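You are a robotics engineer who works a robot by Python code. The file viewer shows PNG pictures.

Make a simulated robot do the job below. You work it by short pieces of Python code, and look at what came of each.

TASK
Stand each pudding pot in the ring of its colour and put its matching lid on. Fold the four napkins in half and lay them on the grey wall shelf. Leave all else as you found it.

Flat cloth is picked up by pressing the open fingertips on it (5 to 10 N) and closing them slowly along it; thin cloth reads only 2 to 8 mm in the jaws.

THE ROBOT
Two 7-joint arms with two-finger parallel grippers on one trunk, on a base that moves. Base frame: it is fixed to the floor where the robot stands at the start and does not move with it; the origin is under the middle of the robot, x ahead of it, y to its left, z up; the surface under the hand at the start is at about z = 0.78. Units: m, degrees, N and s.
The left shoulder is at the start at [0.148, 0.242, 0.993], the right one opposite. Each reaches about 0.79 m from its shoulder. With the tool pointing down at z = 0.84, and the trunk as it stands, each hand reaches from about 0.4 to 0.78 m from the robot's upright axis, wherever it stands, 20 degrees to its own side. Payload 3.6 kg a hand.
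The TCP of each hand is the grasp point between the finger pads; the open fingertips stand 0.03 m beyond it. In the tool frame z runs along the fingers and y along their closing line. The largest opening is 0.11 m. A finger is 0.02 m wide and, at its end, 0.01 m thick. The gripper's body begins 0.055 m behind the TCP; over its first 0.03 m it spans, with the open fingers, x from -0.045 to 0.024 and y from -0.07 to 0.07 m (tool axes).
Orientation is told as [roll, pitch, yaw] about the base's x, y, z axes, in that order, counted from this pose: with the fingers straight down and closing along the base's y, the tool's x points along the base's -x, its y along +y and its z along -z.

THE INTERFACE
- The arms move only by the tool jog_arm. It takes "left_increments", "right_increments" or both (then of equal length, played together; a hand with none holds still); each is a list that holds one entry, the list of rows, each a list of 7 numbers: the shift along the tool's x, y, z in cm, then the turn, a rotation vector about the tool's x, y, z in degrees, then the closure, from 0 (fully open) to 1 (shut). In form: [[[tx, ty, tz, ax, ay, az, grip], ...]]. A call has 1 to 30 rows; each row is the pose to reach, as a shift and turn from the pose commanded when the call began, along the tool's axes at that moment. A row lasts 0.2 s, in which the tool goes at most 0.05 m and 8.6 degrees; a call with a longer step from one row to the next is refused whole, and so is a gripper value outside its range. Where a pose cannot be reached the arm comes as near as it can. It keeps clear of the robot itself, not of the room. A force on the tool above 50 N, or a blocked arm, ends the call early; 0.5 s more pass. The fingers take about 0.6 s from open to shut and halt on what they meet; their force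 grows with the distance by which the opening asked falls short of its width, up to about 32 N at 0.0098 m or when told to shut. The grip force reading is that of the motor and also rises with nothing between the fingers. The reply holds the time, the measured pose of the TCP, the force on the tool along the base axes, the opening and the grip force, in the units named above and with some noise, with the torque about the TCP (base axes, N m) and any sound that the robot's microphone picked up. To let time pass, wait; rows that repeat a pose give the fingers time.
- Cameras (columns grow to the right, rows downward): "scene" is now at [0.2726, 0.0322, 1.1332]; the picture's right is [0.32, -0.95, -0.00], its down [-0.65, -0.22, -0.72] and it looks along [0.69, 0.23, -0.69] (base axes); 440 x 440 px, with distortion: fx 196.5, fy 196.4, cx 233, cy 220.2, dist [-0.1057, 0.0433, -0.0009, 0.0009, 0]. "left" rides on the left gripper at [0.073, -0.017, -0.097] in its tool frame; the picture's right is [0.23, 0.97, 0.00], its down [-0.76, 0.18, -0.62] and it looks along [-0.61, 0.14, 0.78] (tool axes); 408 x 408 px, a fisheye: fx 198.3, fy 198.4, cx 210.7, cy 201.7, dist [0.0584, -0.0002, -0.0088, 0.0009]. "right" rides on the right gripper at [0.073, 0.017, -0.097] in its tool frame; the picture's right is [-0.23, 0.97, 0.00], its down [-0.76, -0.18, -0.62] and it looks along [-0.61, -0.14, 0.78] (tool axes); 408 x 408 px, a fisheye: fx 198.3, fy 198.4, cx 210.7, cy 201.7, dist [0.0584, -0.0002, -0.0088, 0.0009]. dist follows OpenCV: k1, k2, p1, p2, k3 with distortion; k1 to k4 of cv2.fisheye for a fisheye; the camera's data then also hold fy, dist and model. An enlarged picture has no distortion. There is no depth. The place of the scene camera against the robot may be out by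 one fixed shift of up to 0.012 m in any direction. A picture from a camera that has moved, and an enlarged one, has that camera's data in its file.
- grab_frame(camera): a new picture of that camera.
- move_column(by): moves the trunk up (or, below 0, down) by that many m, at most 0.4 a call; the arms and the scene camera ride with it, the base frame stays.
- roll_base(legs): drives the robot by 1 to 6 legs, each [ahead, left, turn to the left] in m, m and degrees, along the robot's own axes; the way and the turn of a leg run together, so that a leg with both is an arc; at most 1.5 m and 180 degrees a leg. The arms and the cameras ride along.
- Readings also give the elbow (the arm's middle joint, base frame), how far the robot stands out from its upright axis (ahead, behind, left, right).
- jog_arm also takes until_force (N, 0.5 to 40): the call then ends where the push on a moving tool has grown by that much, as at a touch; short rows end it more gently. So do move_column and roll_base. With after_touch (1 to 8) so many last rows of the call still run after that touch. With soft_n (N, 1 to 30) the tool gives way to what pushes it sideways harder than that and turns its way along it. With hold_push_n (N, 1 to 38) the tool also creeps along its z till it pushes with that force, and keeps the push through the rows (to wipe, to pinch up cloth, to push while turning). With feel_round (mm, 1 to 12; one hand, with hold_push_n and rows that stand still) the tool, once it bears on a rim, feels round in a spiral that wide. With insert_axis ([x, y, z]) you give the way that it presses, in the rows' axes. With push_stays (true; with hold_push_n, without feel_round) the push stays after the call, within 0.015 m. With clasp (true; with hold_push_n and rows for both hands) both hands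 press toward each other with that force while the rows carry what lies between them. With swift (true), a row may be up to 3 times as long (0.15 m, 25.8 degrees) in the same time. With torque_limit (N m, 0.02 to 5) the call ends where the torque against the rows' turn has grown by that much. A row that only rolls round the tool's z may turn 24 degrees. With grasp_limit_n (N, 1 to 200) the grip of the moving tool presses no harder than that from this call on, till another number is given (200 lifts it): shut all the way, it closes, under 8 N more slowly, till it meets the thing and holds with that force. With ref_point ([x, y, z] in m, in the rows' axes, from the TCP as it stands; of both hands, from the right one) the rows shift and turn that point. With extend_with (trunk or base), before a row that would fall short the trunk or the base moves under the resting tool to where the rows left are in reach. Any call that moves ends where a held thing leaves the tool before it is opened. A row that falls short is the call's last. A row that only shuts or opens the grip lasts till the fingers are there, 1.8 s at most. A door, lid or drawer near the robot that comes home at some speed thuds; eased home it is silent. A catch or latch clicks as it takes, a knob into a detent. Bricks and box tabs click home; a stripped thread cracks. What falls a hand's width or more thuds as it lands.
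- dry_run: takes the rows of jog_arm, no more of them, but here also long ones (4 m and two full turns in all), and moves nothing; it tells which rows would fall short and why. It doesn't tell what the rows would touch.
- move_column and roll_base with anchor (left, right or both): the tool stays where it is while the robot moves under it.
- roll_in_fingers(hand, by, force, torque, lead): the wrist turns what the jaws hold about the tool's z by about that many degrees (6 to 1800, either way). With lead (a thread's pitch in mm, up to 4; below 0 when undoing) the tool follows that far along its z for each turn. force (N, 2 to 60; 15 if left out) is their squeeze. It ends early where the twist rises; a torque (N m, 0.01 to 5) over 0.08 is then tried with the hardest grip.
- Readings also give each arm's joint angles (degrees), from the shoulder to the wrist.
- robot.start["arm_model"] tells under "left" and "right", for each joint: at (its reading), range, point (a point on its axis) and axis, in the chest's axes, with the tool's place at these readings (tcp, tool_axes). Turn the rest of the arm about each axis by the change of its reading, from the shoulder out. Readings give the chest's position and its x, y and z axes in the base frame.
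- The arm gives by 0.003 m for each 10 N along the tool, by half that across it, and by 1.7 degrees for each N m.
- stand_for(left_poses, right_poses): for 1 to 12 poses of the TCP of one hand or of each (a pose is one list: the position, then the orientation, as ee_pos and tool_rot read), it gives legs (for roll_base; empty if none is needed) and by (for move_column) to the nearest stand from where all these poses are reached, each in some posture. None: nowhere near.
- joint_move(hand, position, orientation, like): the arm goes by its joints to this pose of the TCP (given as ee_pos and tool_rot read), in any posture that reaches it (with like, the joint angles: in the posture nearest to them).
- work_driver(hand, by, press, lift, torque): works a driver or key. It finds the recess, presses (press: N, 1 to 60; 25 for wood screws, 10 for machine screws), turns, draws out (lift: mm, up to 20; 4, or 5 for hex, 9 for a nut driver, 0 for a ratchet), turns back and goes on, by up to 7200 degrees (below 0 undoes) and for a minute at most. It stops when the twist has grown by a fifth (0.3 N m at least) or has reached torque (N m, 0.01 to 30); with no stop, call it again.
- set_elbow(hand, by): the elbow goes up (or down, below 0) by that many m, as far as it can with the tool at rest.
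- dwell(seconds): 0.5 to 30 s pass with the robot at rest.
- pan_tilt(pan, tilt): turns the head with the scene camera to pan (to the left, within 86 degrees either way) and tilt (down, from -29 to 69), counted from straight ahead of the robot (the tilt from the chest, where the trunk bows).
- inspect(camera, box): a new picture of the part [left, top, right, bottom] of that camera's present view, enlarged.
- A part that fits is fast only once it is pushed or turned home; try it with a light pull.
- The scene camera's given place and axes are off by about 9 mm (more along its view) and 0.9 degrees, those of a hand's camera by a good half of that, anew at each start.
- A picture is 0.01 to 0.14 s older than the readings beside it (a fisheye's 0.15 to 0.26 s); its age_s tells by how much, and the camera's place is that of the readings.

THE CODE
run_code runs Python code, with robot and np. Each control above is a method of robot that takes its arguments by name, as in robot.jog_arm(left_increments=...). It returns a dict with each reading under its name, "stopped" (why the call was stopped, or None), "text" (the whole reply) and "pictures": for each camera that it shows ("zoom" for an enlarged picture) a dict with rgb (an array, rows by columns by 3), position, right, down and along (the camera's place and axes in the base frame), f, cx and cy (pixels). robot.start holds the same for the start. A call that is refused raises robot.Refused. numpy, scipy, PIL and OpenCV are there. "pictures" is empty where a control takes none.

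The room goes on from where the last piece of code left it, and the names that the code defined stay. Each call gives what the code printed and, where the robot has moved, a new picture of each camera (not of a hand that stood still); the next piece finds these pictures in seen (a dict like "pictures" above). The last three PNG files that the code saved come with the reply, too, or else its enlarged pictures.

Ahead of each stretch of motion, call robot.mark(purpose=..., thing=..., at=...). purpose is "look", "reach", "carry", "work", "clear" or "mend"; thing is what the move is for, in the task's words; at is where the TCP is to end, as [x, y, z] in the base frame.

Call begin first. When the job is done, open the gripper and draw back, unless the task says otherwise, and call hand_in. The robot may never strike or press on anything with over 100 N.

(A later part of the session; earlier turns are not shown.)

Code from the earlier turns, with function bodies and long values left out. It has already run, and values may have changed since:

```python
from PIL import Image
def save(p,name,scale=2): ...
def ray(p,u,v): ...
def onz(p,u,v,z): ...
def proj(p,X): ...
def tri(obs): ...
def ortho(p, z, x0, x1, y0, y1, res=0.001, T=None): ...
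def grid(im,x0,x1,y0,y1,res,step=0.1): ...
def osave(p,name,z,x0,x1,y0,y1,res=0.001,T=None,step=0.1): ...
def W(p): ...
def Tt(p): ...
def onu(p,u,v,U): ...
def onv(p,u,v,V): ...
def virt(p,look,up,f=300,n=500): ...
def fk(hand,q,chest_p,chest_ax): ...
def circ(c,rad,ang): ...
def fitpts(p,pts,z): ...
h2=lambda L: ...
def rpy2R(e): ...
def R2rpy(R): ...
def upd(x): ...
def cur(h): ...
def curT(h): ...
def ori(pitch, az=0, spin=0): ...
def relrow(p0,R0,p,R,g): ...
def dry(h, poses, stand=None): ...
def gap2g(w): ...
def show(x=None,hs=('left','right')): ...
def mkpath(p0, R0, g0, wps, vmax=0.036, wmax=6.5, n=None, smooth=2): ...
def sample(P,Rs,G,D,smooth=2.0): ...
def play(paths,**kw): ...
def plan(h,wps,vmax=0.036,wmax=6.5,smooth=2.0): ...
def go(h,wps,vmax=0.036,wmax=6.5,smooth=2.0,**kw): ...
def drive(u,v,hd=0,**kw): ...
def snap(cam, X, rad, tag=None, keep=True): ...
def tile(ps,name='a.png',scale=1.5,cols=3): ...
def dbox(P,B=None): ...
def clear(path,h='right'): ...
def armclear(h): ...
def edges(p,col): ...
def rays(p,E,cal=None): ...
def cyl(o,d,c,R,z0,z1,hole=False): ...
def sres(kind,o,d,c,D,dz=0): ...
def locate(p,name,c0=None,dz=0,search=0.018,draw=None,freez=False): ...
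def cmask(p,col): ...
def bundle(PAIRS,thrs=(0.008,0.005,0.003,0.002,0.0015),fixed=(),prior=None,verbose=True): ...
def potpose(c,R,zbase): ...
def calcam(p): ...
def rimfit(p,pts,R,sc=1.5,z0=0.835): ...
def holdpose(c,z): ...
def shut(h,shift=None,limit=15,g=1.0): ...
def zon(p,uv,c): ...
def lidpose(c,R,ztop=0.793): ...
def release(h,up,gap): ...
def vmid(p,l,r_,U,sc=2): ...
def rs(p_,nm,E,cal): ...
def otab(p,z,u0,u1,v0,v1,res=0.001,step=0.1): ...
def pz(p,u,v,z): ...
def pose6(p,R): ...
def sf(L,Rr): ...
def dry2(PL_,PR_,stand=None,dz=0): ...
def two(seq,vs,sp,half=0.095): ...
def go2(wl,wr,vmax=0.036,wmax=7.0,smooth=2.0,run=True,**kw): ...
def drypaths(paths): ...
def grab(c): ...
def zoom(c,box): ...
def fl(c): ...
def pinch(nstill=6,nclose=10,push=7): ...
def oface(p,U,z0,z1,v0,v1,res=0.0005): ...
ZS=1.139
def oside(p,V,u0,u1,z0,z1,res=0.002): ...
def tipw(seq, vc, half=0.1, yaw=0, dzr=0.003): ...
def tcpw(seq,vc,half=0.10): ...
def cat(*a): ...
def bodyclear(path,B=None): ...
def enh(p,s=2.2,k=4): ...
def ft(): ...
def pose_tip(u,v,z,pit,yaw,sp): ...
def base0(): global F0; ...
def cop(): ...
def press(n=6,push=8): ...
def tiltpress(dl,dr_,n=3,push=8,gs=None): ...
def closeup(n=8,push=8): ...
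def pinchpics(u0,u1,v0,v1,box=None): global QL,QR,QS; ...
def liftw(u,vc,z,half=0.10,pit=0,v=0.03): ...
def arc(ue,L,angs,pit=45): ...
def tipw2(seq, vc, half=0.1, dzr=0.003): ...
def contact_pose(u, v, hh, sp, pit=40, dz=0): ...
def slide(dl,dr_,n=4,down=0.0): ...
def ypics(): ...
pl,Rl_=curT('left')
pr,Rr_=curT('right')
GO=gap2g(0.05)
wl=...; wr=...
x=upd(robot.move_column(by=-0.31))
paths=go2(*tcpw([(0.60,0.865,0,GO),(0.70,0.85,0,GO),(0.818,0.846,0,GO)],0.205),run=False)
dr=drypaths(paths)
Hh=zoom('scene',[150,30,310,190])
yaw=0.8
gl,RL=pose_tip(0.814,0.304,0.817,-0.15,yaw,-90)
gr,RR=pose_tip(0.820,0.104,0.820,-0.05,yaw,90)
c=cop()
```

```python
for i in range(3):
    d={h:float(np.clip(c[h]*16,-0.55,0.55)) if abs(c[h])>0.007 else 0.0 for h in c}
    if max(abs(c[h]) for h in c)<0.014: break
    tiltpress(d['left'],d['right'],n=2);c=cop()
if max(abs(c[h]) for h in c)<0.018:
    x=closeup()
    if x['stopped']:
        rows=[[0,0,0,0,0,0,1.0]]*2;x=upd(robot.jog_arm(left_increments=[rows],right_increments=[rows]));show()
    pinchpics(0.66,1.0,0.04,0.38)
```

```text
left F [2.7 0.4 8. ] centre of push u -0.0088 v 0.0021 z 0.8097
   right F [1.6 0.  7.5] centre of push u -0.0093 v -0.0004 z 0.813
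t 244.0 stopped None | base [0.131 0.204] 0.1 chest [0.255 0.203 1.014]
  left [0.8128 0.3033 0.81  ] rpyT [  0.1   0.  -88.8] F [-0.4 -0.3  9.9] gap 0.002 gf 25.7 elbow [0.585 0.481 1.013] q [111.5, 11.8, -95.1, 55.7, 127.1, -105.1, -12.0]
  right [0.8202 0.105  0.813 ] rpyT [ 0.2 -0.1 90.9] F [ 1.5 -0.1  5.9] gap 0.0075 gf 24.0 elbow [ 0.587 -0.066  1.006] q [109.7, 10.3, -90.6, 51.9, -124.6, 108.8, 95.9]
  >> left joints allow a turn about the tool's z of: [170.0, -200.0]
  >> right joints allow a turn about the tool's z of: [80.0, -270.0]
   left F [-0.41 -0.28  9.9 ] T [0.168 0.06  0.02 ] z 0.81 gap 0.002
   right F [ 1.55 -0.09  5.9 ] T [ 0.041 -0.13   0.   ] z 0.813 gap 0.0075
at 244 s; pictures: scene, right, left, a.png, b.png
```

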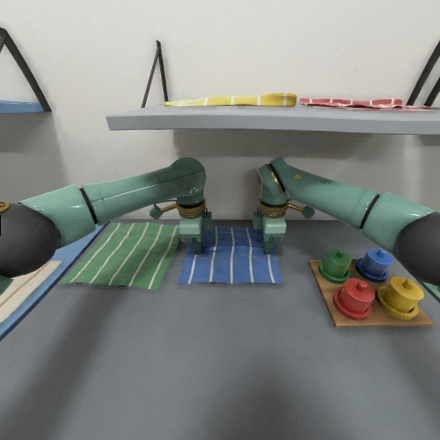

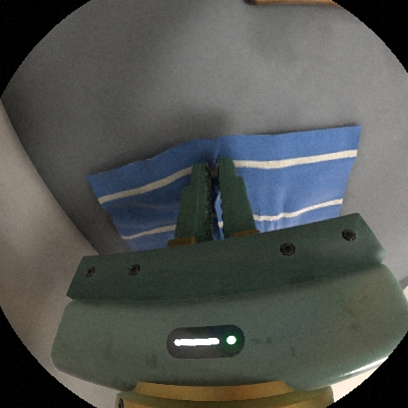

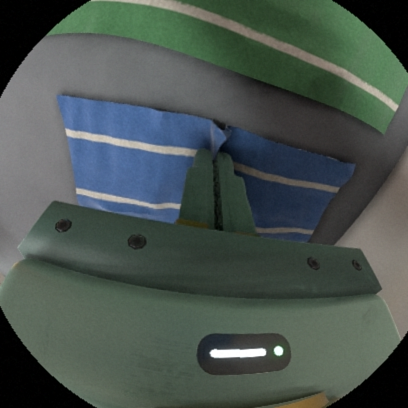

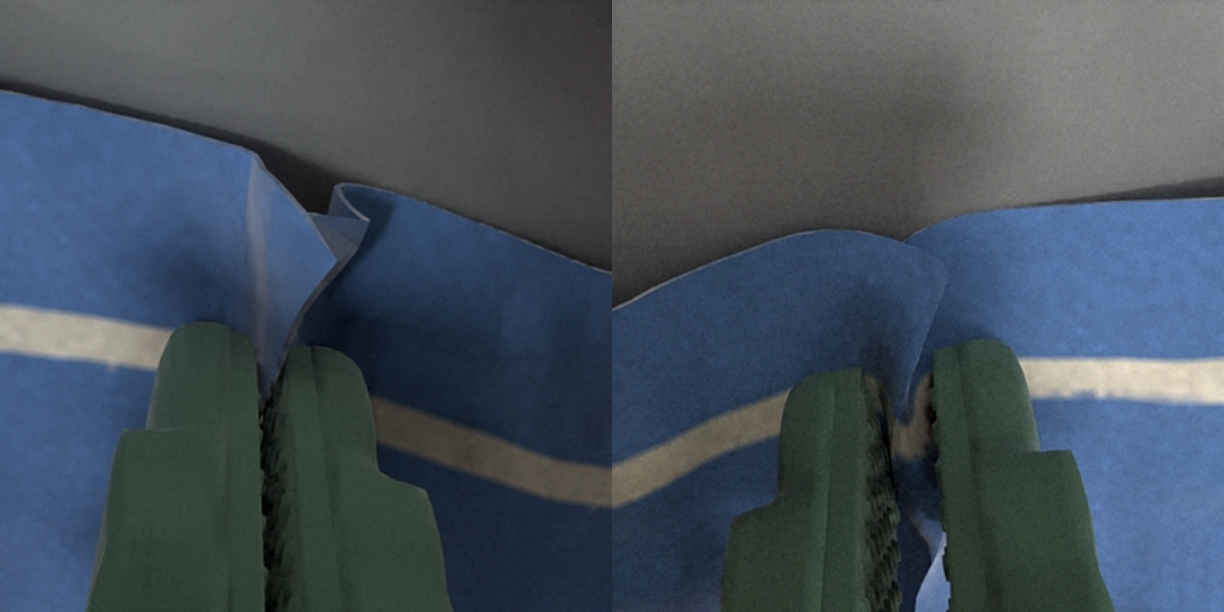

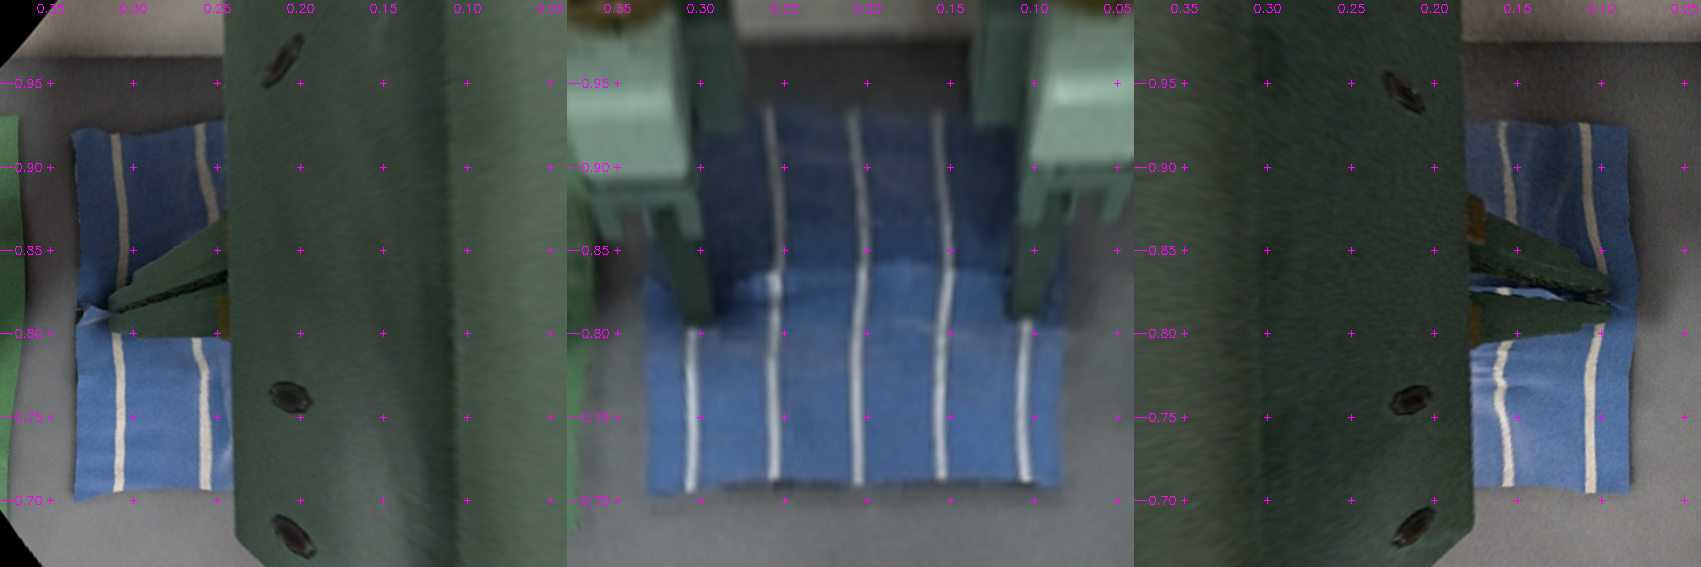

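```python
pl,Rl_=curT('left');pr,Rr_=curT('right')
robot.mark(purpose='work',thing='blue napkin',at=list(W([0.57,0.104,0.97])))
a1=liftw(0.72,0.204,0.852,pit=6,v=0.025);a2=liftw(0.62,0.204,0.885,pit=6,v=0.028);a3=liftw(0.565,0.204,0.965,v=0.028)
paths=go2([([pl[0]-0.004,pl[1],0.846],Rl_,1.0,0.012),a1[0],a2[0],a3[0]],[([pr[0]-0.004,pr[1],0.849],Rr_,1.0,0.012),a1[1],a2[1],a3[1]],run=False)
dr=drypaths(paths);print(dr,clear(paths['left'],'left'),clear(paths['right']))
if 'every row' in dr:
    play(paths);show()
    Hs=zoom('scene',[110,200,350,440])
    Image.fromarray(oface(Hs,0.565,0.78,1.0,0.03,0.37,0.0004)).save('b.png')
    tile([zoom('left',[130,60,300,230]),zoom('right',[130,60,300,230])])
```

```text
every row is in reach {'n': 16, 'wrist_shelf': np.float64(0.018), 'cam_shelf': np.float64(0.116), 'cam_wall': np.float64(0.14)} {'n': 16, 'wrist_shelf': np.float64(0.014), 'cam_shelf': np.float64(0.109), 'cam_wall': np.float64(0.128)}
t 247.7 stopped None | base [0.131 0.204] 0.1 chest [0.256 0.203 1.014]
  left [0.5633 0.3048 0.9619] rpyT [ -0.4   0.  -90.3] F [ 0.4 -4.5 -0.4] gap 0.002 gf 25.7 elbow [0.513 0.59  1.148] q [140.9, 32.8, -94.8, 119.5, 152.8, -106.8, 28.6]
  right [0.5685 0.103  0.9648] rpyT [ 0.   0.1 90.4] F [-0.4  3.7 -0.1] gap 0.0075 gf 24.0 elbow [ 0.547 -0.176  1.08 ] q [123.3, 31.1, -75.1, 118.5, -115.9, 129.7, 134.3]
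  >> left joints allow a turn about the tool's z of: [230.0, -170.0]
  >> right joints allow a turn about the tool's z of: [60.0, -310.0]
at 248 s; pictures: scene, right, left, b.png, a.png
```

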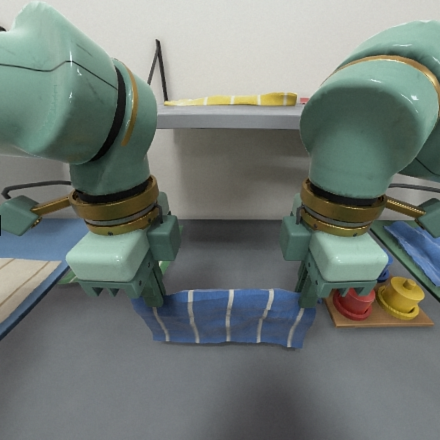

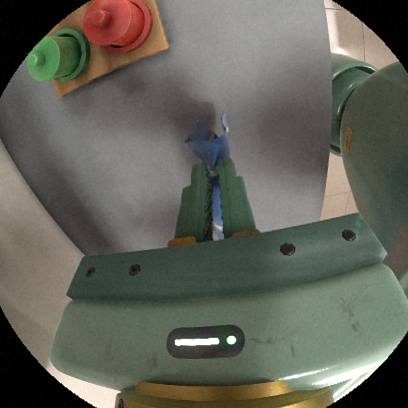

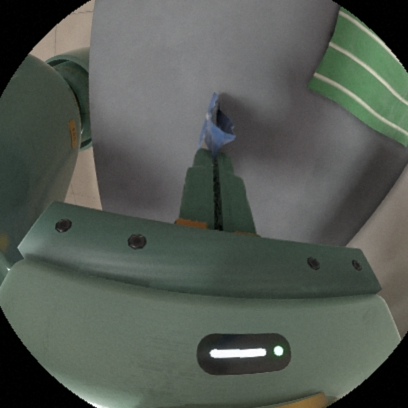

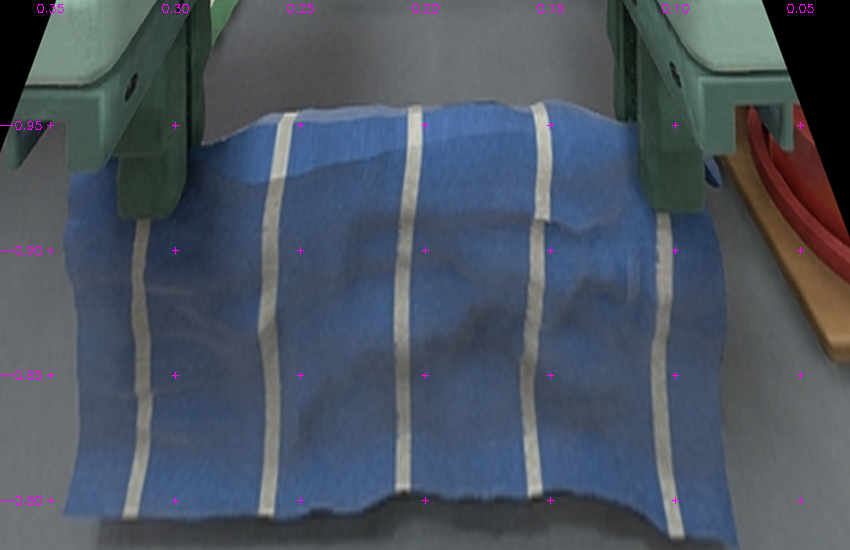

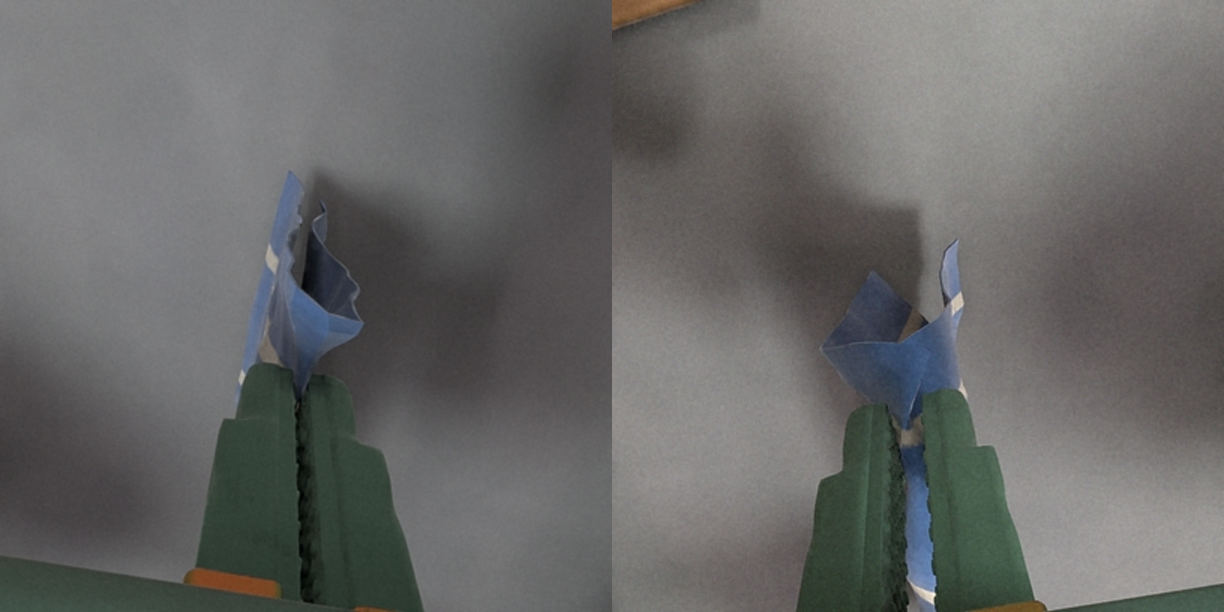

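```python
robot.mark(purpose='carry',thing='blue napkin',at=list(W([0.795,0.107,1.19])))
x=upd(robot.move_column(by=0.265));show()
a_,b_,c_=zoom('left',[130,60,300,230]),zoom('scene',[130,160,340,370]),zoom('right',[130,60,300,230])
paths=go2(*tipw([(0.64,0.052,12,1.0),(0.72,0.04,16,1.0,0.022),(0.803,0.026,20,1.0,0.02)],0.207,half=0.098),vmax=0.028,run=False);dr=drypaths(paths);print(dr,bodyclear(paths['left']))
t0=[a_,b_,c_]
if 'every row' in dr and not x['stopped']:
    play(paths);show()
    a_,b_,c_=zoom('left',[60,60,300,300]),zoom('scene',[165,150,305,290]),zoom('right',[130,60,370,300])
    tile(t0+[a_,b_,c_])
    Image.fromarray(np.hstack([otab(a_,ZS+0.002,0.66,0.88,0.22,0.40,0.0004,0.02),otab(b_,ZS+0.003,0.66,0.88,0.05,0.37,0.0004,0.02),otab(c_,ZS+0.005,0.66,0.88,0.02,0.20,0.0004,0.02)])).save('b.png')
```

```text
t 252.4 stopped None | base [0.131 0.204] 0.1 chest [0.161 0.202 1.278]
  left [0.5635 0.3044 1.2263] rpyT [ -0.1  -0.1 -90.3] F [ 0.4 -3.  -0.6] gap 0.002 gf 25.8 elbow [0.438 0.566 1.407] q [122.2, 27.9, -99.7, 100.0, 149.6, -108.9, 14.4]
  right [0.5688 0.1034 1.2299] rpyT [ 0.1  0.  90.4] F [-0.6  2.2  0. ] gap 0.0071 gf 24.2 elbow [ 0.455 -0.159  1.37 ] q [113.0, 27.9, -87.6, 98.4, -113.9, 121.7, 120.1]
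every row is in reach 0.016
t 255.8 stopped None | base [0.131 0.204] 0.1 chest [0.161 0.202 1.278]
  left [0.7931 0.3064 1.1933] rpyT [ 19.6   0.3 -89.9] F [-0.  -1.  -0.4] gap 0.002 gf 25.8 elbow [0.487 0.461 1.334] q [105.0, 8.2, -91.7, 46.6, 115.4, -98.3, -21.2]
  right [0.7924 0.1076 1.1959] rpyT [-19.7  -0.1  89.9] F [-1.  -0.2  0.2] gap 0.0071 gf 23.4 elbow [ 0.489 -0.051  1.335] q [105.3, 7.6, -91.7, 46.3, -124.4, 98.3, 99.4]
  >> left joints allow a turn about the tool's z of: [150.0, -210.0]
  >> right joints allow a turn about the tool's z of: [80.0, -270.0]
at 256 s; pictures: scene, right, left, a.png, b.png
```

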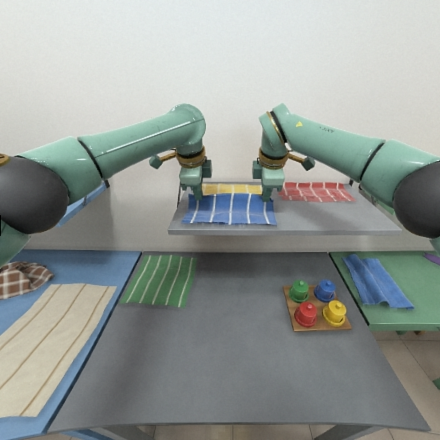

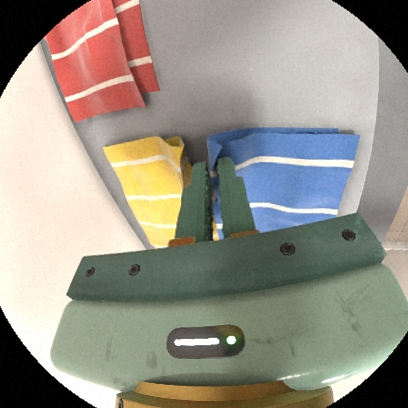

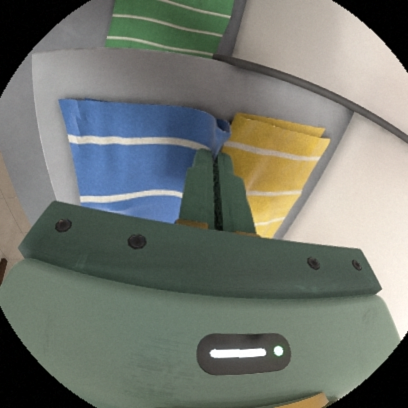

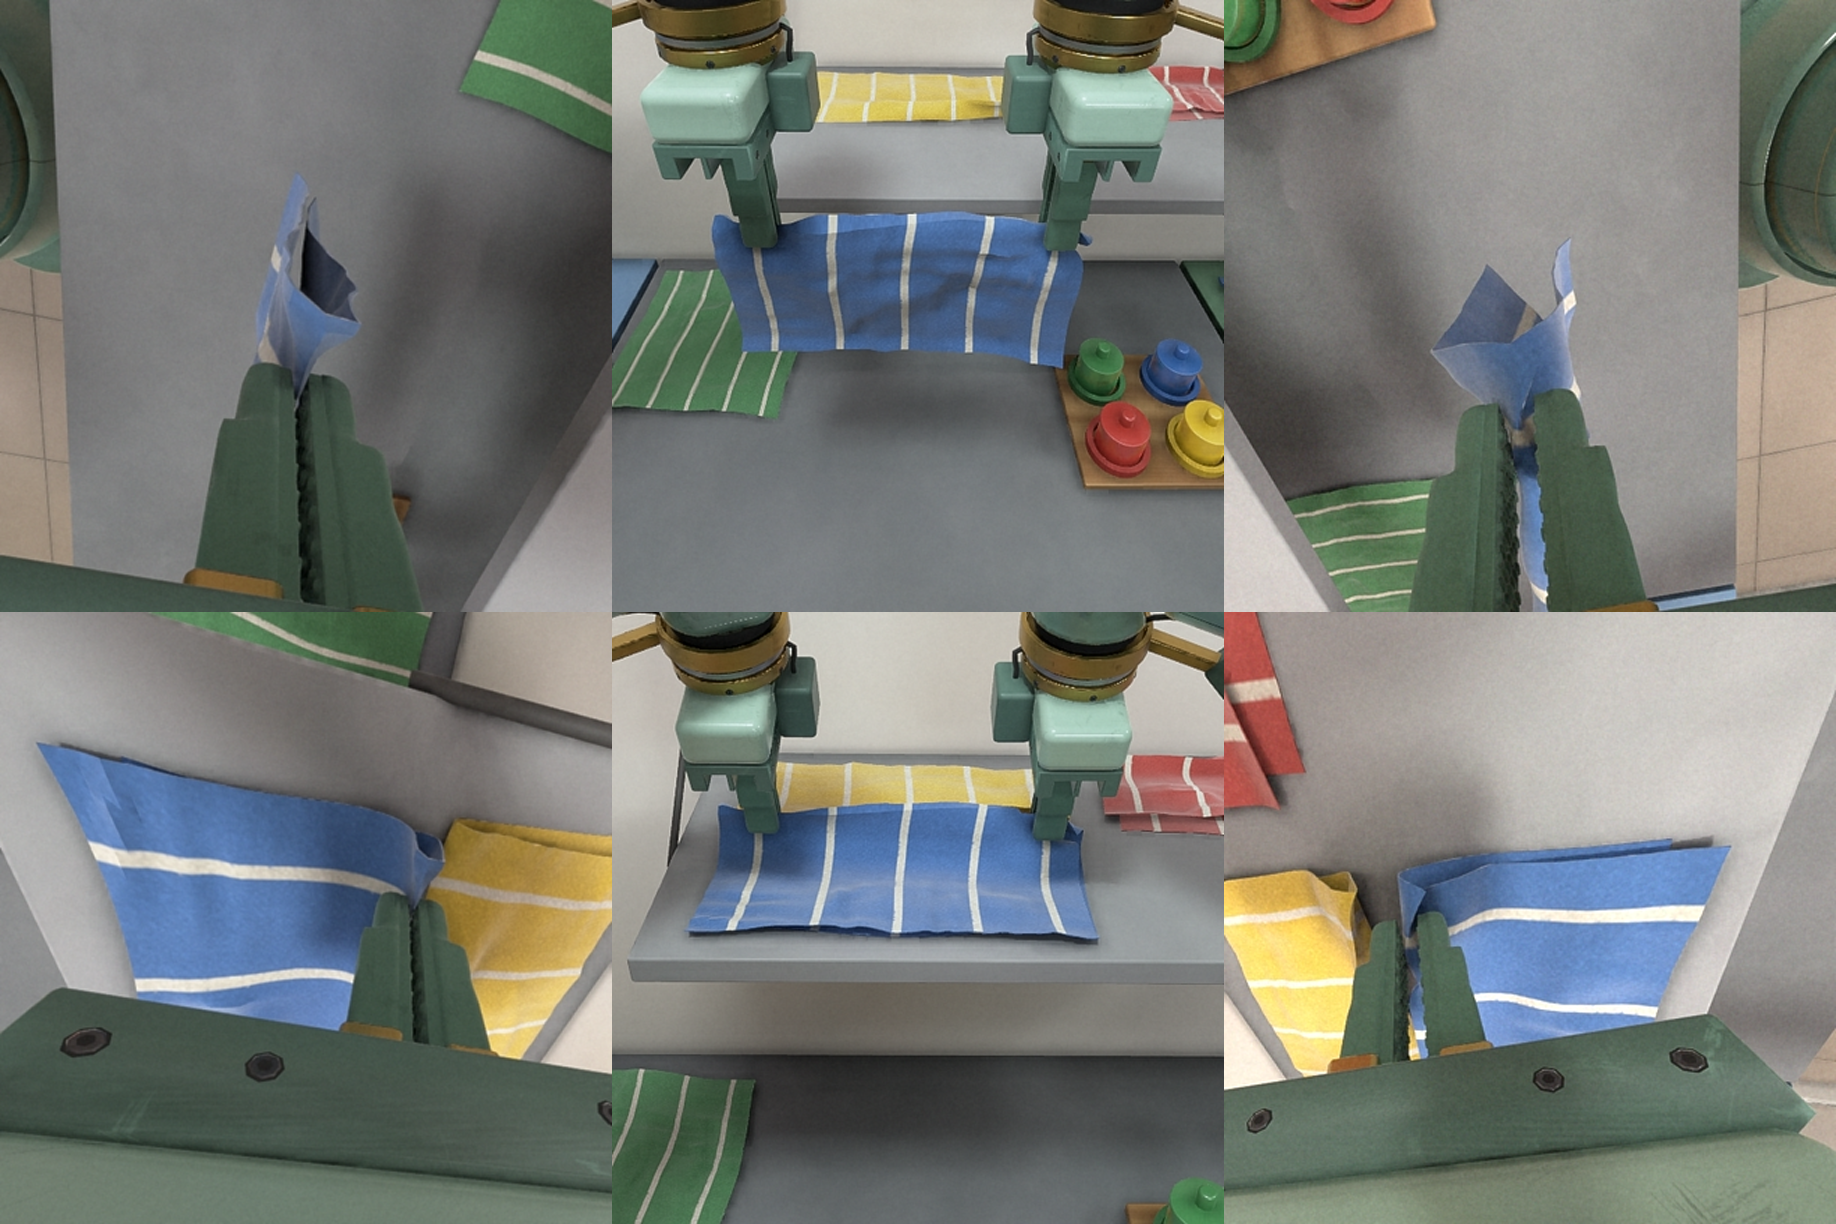

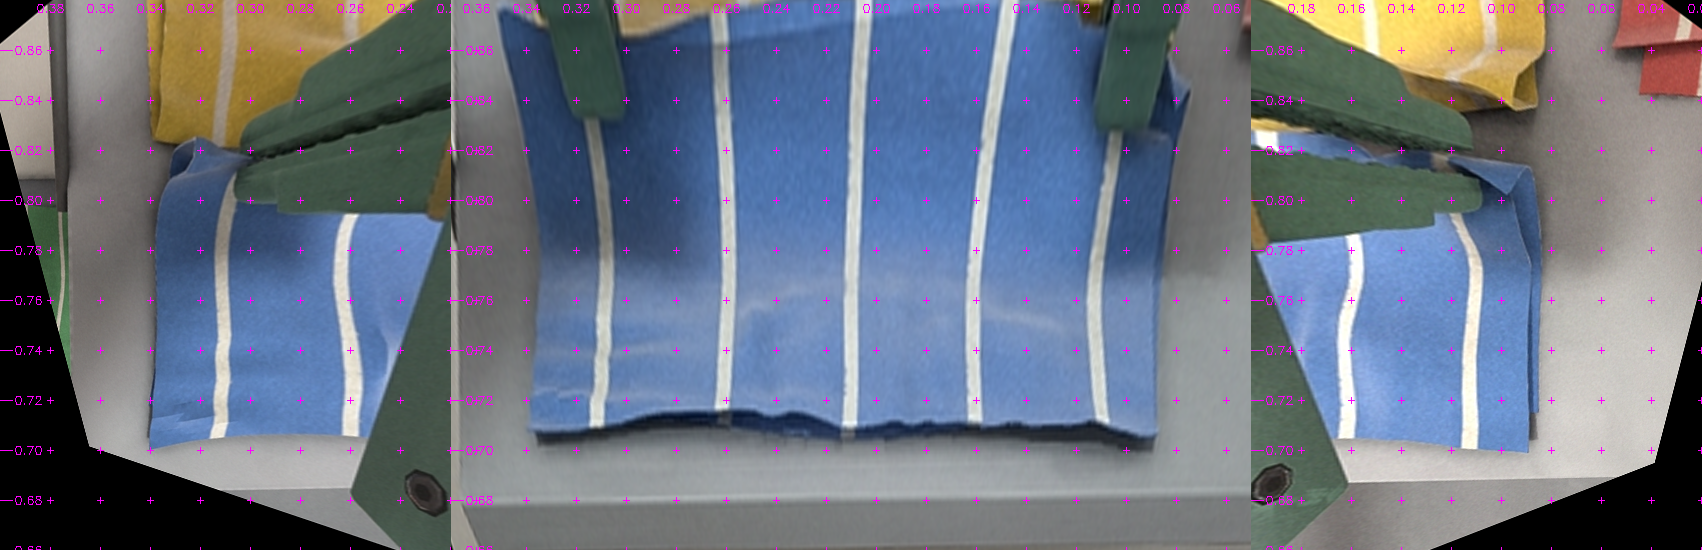

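```python
robot.mark(purpose='clear',thing='blue napkin',at=list(W([0.77,0.109,1.24])))
GH=gap2g(0.028)
paths=go2(*tipw([(0.805,0.021,20,1.0),(0.807,0.023,20,GH,0.001)],0.207,half=0.098),vmax=0.006,smooth=1.0,run=False);print(drypaths(paths),len(paths['left']));play(paths);show()
tile([zoom('left',[60,60,300,300]),zoom('scene',[165,150,305,290]),zoom('right',[130,60,370,300])])
```

```text
every row is in reach 5
t 257.1 stopped None | base [0.131 0.204] 0.1 chest [0.161 0.202 1.278]
  left [0.7966 0.305  1.1897] rpyT [ 20.1  -0.3 -89.8] F [-0.1 -0.2 -0.4] gap 0.0282 gf 0.0 elbow [0.488 0.459 1.331] q [104.5, 7.9, -91.5, 45.9, 114.4, -97.0, -21.9]
  right [0.7975 0.109  1.1924] rpyT [-20.1   0.4  89.9] F [-0.9 -0.8  0.2] gap 0.0282 gf 0.1 elbow [ 0.489 -0.044  1.333] q [104.9, 6.3, -92.0, 44.2, -124.7, 97.6, 98.9]
  >> left joints allow a turn about the tool's z of: [150.0, -210.0]
  >> right joints allow a turn about the tool's z of: [80.0, -270.0]
at 257 s; pictures: scene, right, left, a.png
```

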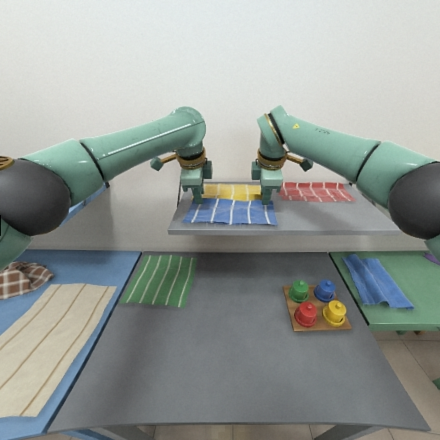

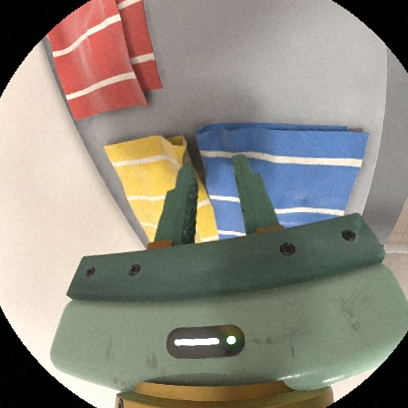

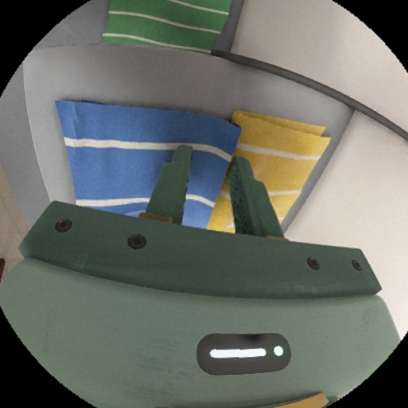

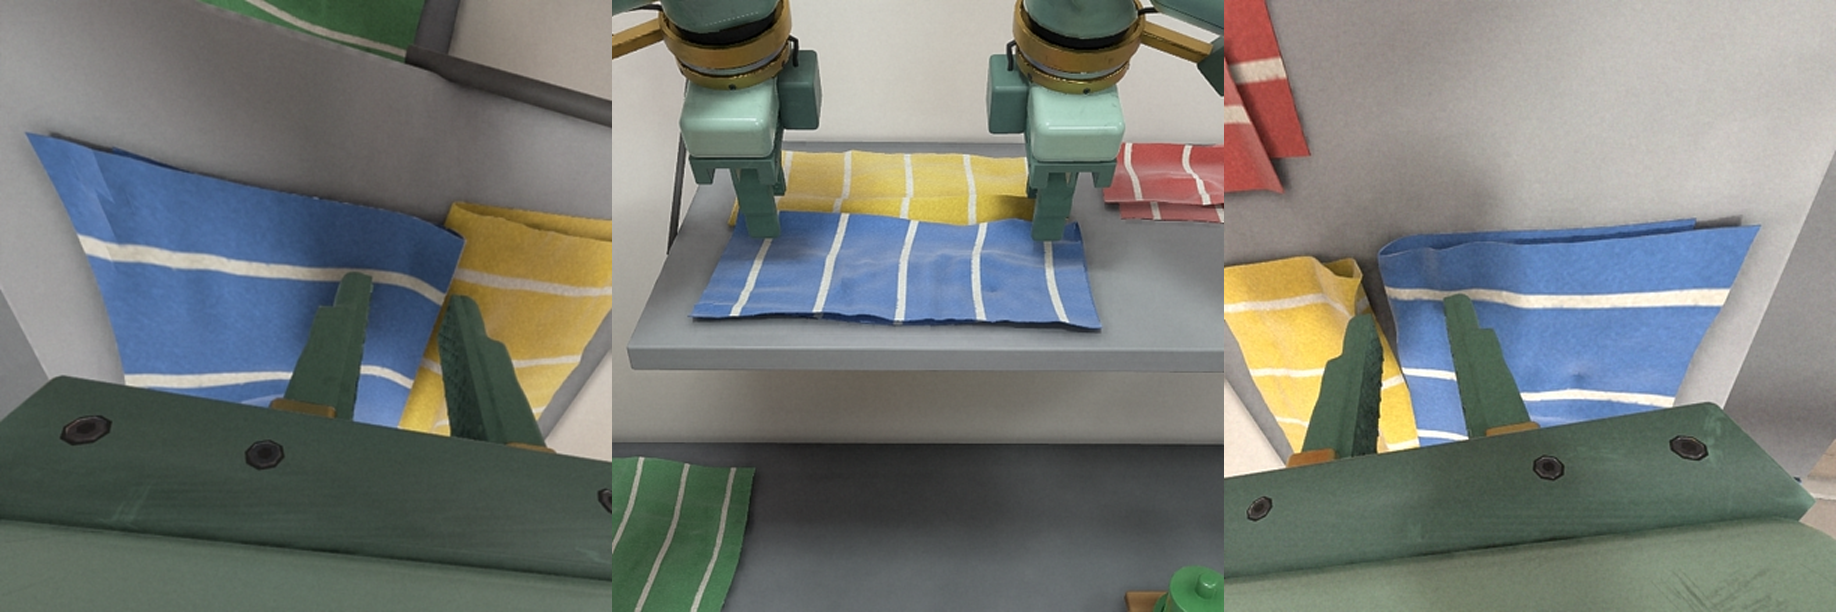

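```python
GO=gap2g(0.05)
wl,wr=cat(tipw([(0.798,0.058,19,GH,0.018),(0.68,0.065,10,GO)],0.207),tcpw([(0.585,1.17,0,GO)],0.215))
paths=go2(wl,wr,run=False);dr=drypaths(paths);print(dr,bodyclear(paths['left'][2:]))
if 'every row' in dr:
    play(paths)
    Y1=zoom('scene',[165,150,305,290]);Image.fromarray(otab(Y1,ZS+0.004,0.66,1.0,0.04,0.38,0.0005,0.02)).save('b.png')
    robot.mark(purpose='reach',thing='green napkin',at=list(W([0.815,0.396,0.812])))
    drive(0.13,0.478,0)
    x=upd(robot.move_column(by=-0.265));show()
    paths=go2(*tcpw([(0.615,0.865,0,GO),(0.70,0.85,0,GO),(0.813,0.846,0,GO)],0.495),run=False);dr=drypaths(paths);print(dr,clear(paths['left'],'left'),clear(paths['right']))
    if 'every row' in dr and not x['stopped'] and clear(paths['right'])['wrist_shelf']>0.012:
        play(paths);show();print(armclear('left'),armclear('right'))
        QS,QL,QR=grab('scene'),grab('left'),grab('right')
        Image.fromarray(np.hstack([otab(QL,0.7815,0.66,1.0,0.33,0.67,0.0006,0.05),otab(QR,0.784,0.66,1.0,0.33,0.67,0.0006,0.05)])).save('a.png')
```

```text
every row is in reach 0.042
t 265.8 stopped None | base [0.131 0.479] 0.1 chest [0.255 0.479 1.013]
  left [0.5836 0.592  0.9058] rpyT [  0.1  -0.2 -90.3] F [-0.  -0.4 -0.5] gap 0.0486 gf 0.2 elbow [0.526 0.876 1.108] q [132.6, 34.9, -97.0, 121.0, 141.2, -103.5, 26.3]
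  right [0.5831 0.3908 0.9092] rpyT [-0.1 -0.2 89.7] F [-0.2 -0.2  0.4] gap 0.0493 gf 0.1 elbow [0.554 0.106 1.052] q [118.4, 30.2, -80.7, 118.7, -119.0, 121.4, 138.6]
every row is in reach {'n': 9, 'wrist_shelf': np.float64(0.023), 'cam_shelf': np.float64(0.125), 'cam_wall': np.float64(0.137)} {'n': 9, 'wrist_shelf': np.float64(0.02), 'cam_shelf': np.float64(0.122), 'cam_wall': np.float64(0.137)}
t 268.0 stopped None | base [0.131 0.479] 0.1 chest [0.256 0.479 1.012]
  left [0.8136 0.5946 0.843 ] rpyT [ -0.4   0.1 -89.9] F [ 0.  -0.3 -0.1] gap 0.0486 gf 0.0 elbow [0.582 0.767 1.029] q [114.7, 13.9, -93.5, 56.6, 131.1, -110.5, -11.5]
  right [0.8131 0.3951 0.8475] rpyT [ 0.3  0.  90.2] F [-0.3  0.1  0.2] gap 0.0493 gf 0.0 elbow [0.585 0.216 1.031] q [114.9, 9.2, -93.2, 53.1, -120.6, 111.1, 97.6]
  >> left joints allow a turn about the tool's z of: [180.0, -200.0]
  >> right joints allow a turn about the tool's z of: [80.0, -270.0]
0.033 0.029
at 268 s; pictures: scene, right, left, b.png, a.png
```

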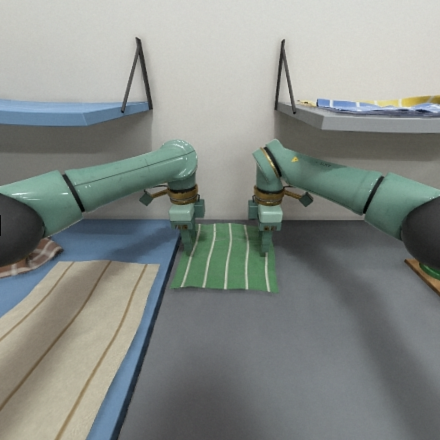

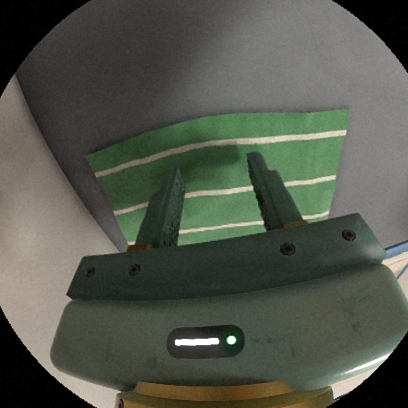

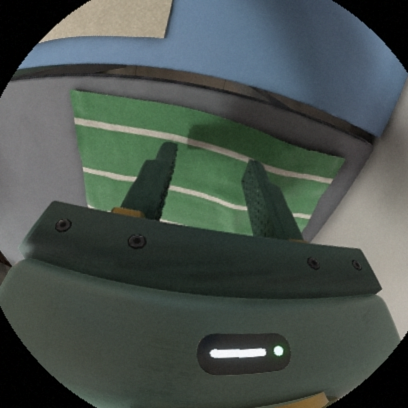

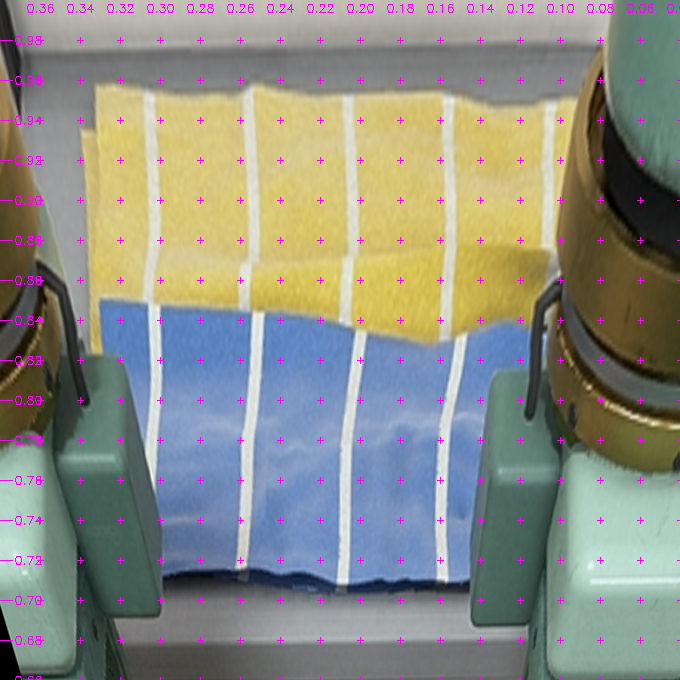

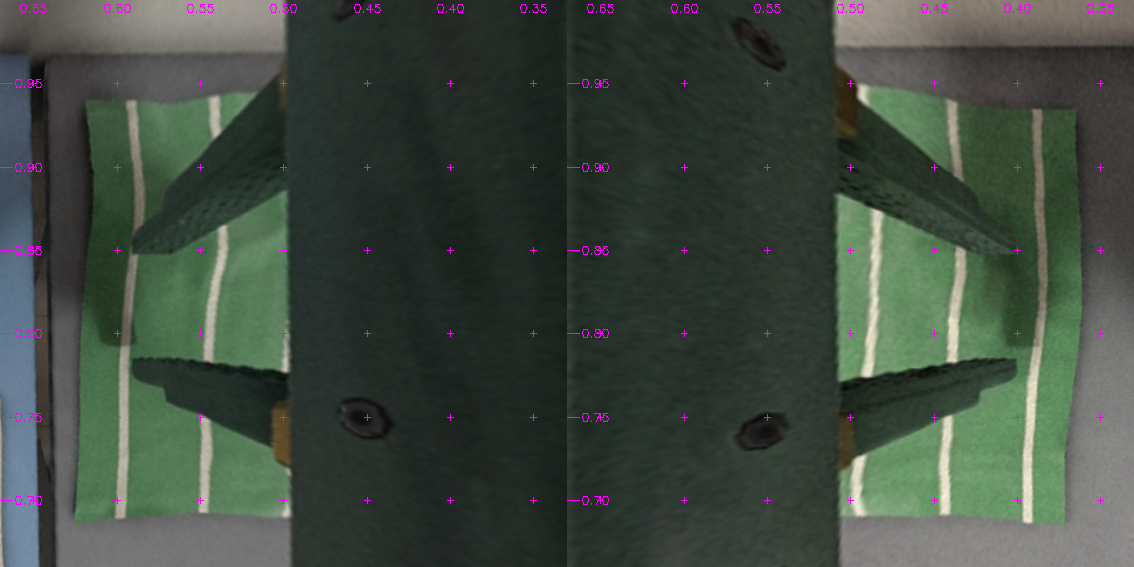

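```python
gl,RL=pose_tip(0.8145,0.590,0.817,-0.3,-1.3,-90); gr,RR=pose_tip(0.8105,0.390,0.820,-0.55,-1.3,90)
robot.mark(purpose='reach',thing='green napkin',at=list(W(gl)))
x=go2([(gl,RL,GO,0.012)],[(gr,RR,GO,0.012)],smooth=1.5); show(); base0()
robot.mark(purpose='work',thing='green napkin',at=list(W([0.8145,0.590,0.812])))
x=press(5); show(); c=cop()
```

```text
t 269.2 stopped None | base [0.131 0.479] 0.1 chest [0.256 0.479 1.012]
  left [0.8144 0.5899 0.8176] rpyT [  0.    0.1 -91.3] F [-0.3 -0.8 -0.5] gap 0.0486 gf 0.1 elbow [0.583 0.765 1.014] q [111.9, 13.4, -93.3, 56.6, 127.2, -107.5, -13.9]
  right [0.8111 0.3902 0.8206] rpyT [ 0.2  0.  88.9] F [-0.2 -0.   0.4] gap 0.0493 gf 0.1 elbow [0.586 0.209 1.015] q [112.0, 10.7, -92.9, 55.3, -121.5, 108.2, 101.0]
  >> left joints allow a turn about the tool's z of: [170.0, -210.0]
  >> right joints allow a turn about the tool's z of: [80.0, -270.0]
t 270.3 stopped None | base [0.131 0.479] 0.1 chest [0.254 0.479 1.013]
  left [0.8144 0.5897 0.8097] rpyT [  0.    0.2 -91.4] F [ 0.8 -0.4  9.6] gap 0.0486 gf 0.0 elbow [0.584 0.764 1.009] q [110.8, 13.1, -93.2, 56.0, 126.1, -106.8, -14.6]
  right [0.8106 0.3903 0.8132] rpyT [ 0.1 -0.1 88.9] F [2.8 0.2 8.3] gap 0.0493 gf 0.0 elbow [0.586 0.209 1.01 ] q [111.0, 10.6, -92.8, 55.2, -121.7, 107.2, 101.5]
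  >> left joints allow a turn about the tool's z of: [170.0, -210.0]
  >> right joints allow a turn about the tool's z of: [80.0, -270.0]
   left F [ 1.1  0.4 10.1] centre of push u -0.0245 v 0.0039 z 0.8097
   right F [3.  0.3 7.9] centre of push u -0.0207 v -0.0006 z 0.8132
at 270 s; pictures: scene, right, left
```

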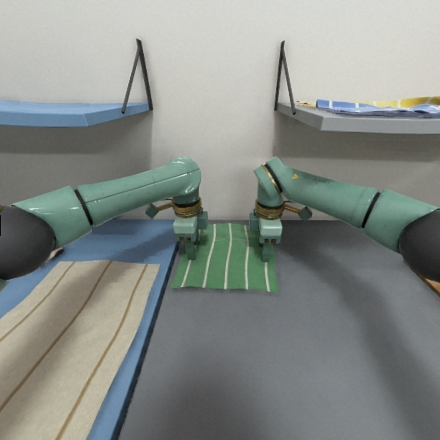

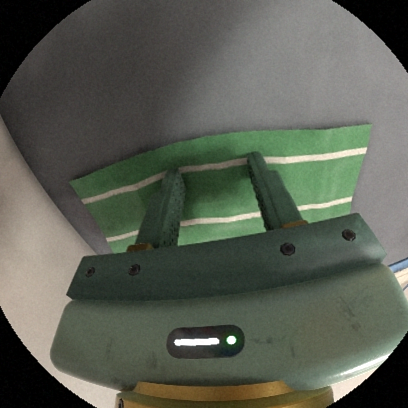

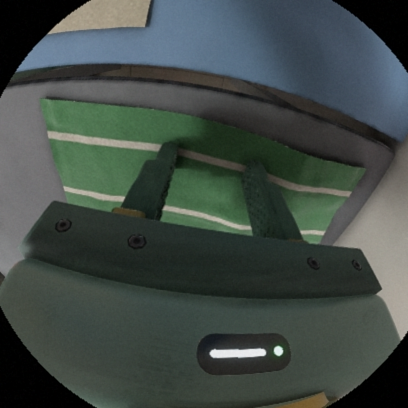

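```python
for k in range(3):
    if max(abs(c['left']),abs(c['right']))<=0.014: break
    x=tiltpress(float(np.clip(c['left']*16,-.55,.55)),float(np.clip(c['right']*16,-.55,.55)),n=2); c=cop()
show()
```

```text
left F [1.7 1.1 8. ] centre of push u 0.0097 v 0.001 z 0.8097
   right F [ 1.9 -0.4  7.5] centre of push u 0.0136 v 0.0017 z 0.8132
t 270.9 stopped None | base [0.131 0.479] 0.1 chest [0.255 0.479 1.013]
  left [0.8143 0.5896 0.8097] rpyT [ -0.2   0.3 -91.4] F [1.5 0.3 7.5] gap 0.0486 gf 0.1 elbow [0.584 0.763 1.009] q [110.9, 12.9, -93.2, 55.7, 126.4, -107.2, -14.6]
  right [0.8108 0.3902 0.8132] rpyT [ 0.2 -0.2 88.8] F [ 1.6 -0.4  7.9] gap 0.0493 gf 0.0 elbow [0.586 0.209 1.01 ] q [111.1, 10.6, -92.8, 55.1, -121.6, 107.3, 101.3]
  >> left joints allow a turn about the tool's z of: [170.0, -210.0]
  >> right joints allow a turn about the tool's z of: [80.0, -270.0]
at 271 s; pictures: scene
```

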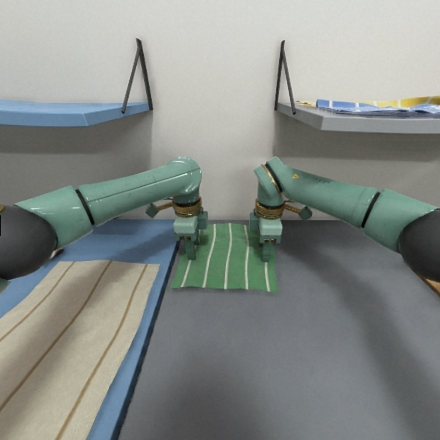

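```python
x=closeup()
if x['stopped']:
    print('stopped',x['stopped'])
pinchpics(0.66,1.0,0.33,0.67)
```

```text
t 279.1 stopped None | base [0.131 0.479] 0.1 chest [0.254 0.479 1.013]
  left [0.8141 0.5889 0.8099] rpyT [ -0.4  -0.1 -91.6] F [-0.9 -1.4  8. ] gap 0.002 gf 8.4 elbow [0.584 0.763 1.008] q [110.7, 12.9, -92.8, 55.5, 126.5, -107.2, -14.9]
  right [0.8113 0.3906 0.8132] rpyT [ 0.2 -0.3 88.6] F [2.8 0.  8.5] gap 0.002 gf 25.4 elbow [0.586 0.21  1.01 ] q [111.0, 10.5, -92.8, 54.7, -121.5, 107.2, 101.5]
  >> left joints allow a turn about the tool's z of: [170.0, -210.0]
  >> right joints allow a turn about the tool's z of: [80.0, -270.0]
   left F [-0.88 -1.39  8.  ] T [ 0.101 -0.013  0.02 ] z 0.8099 gap 0.002
   right F [2.75 0.03 8.5 ] T [-0.006 -0.082  0.   ] z 0.8132 gap 0.002
at 279 s; pictures: scene, right, left, a.png, b.png
```

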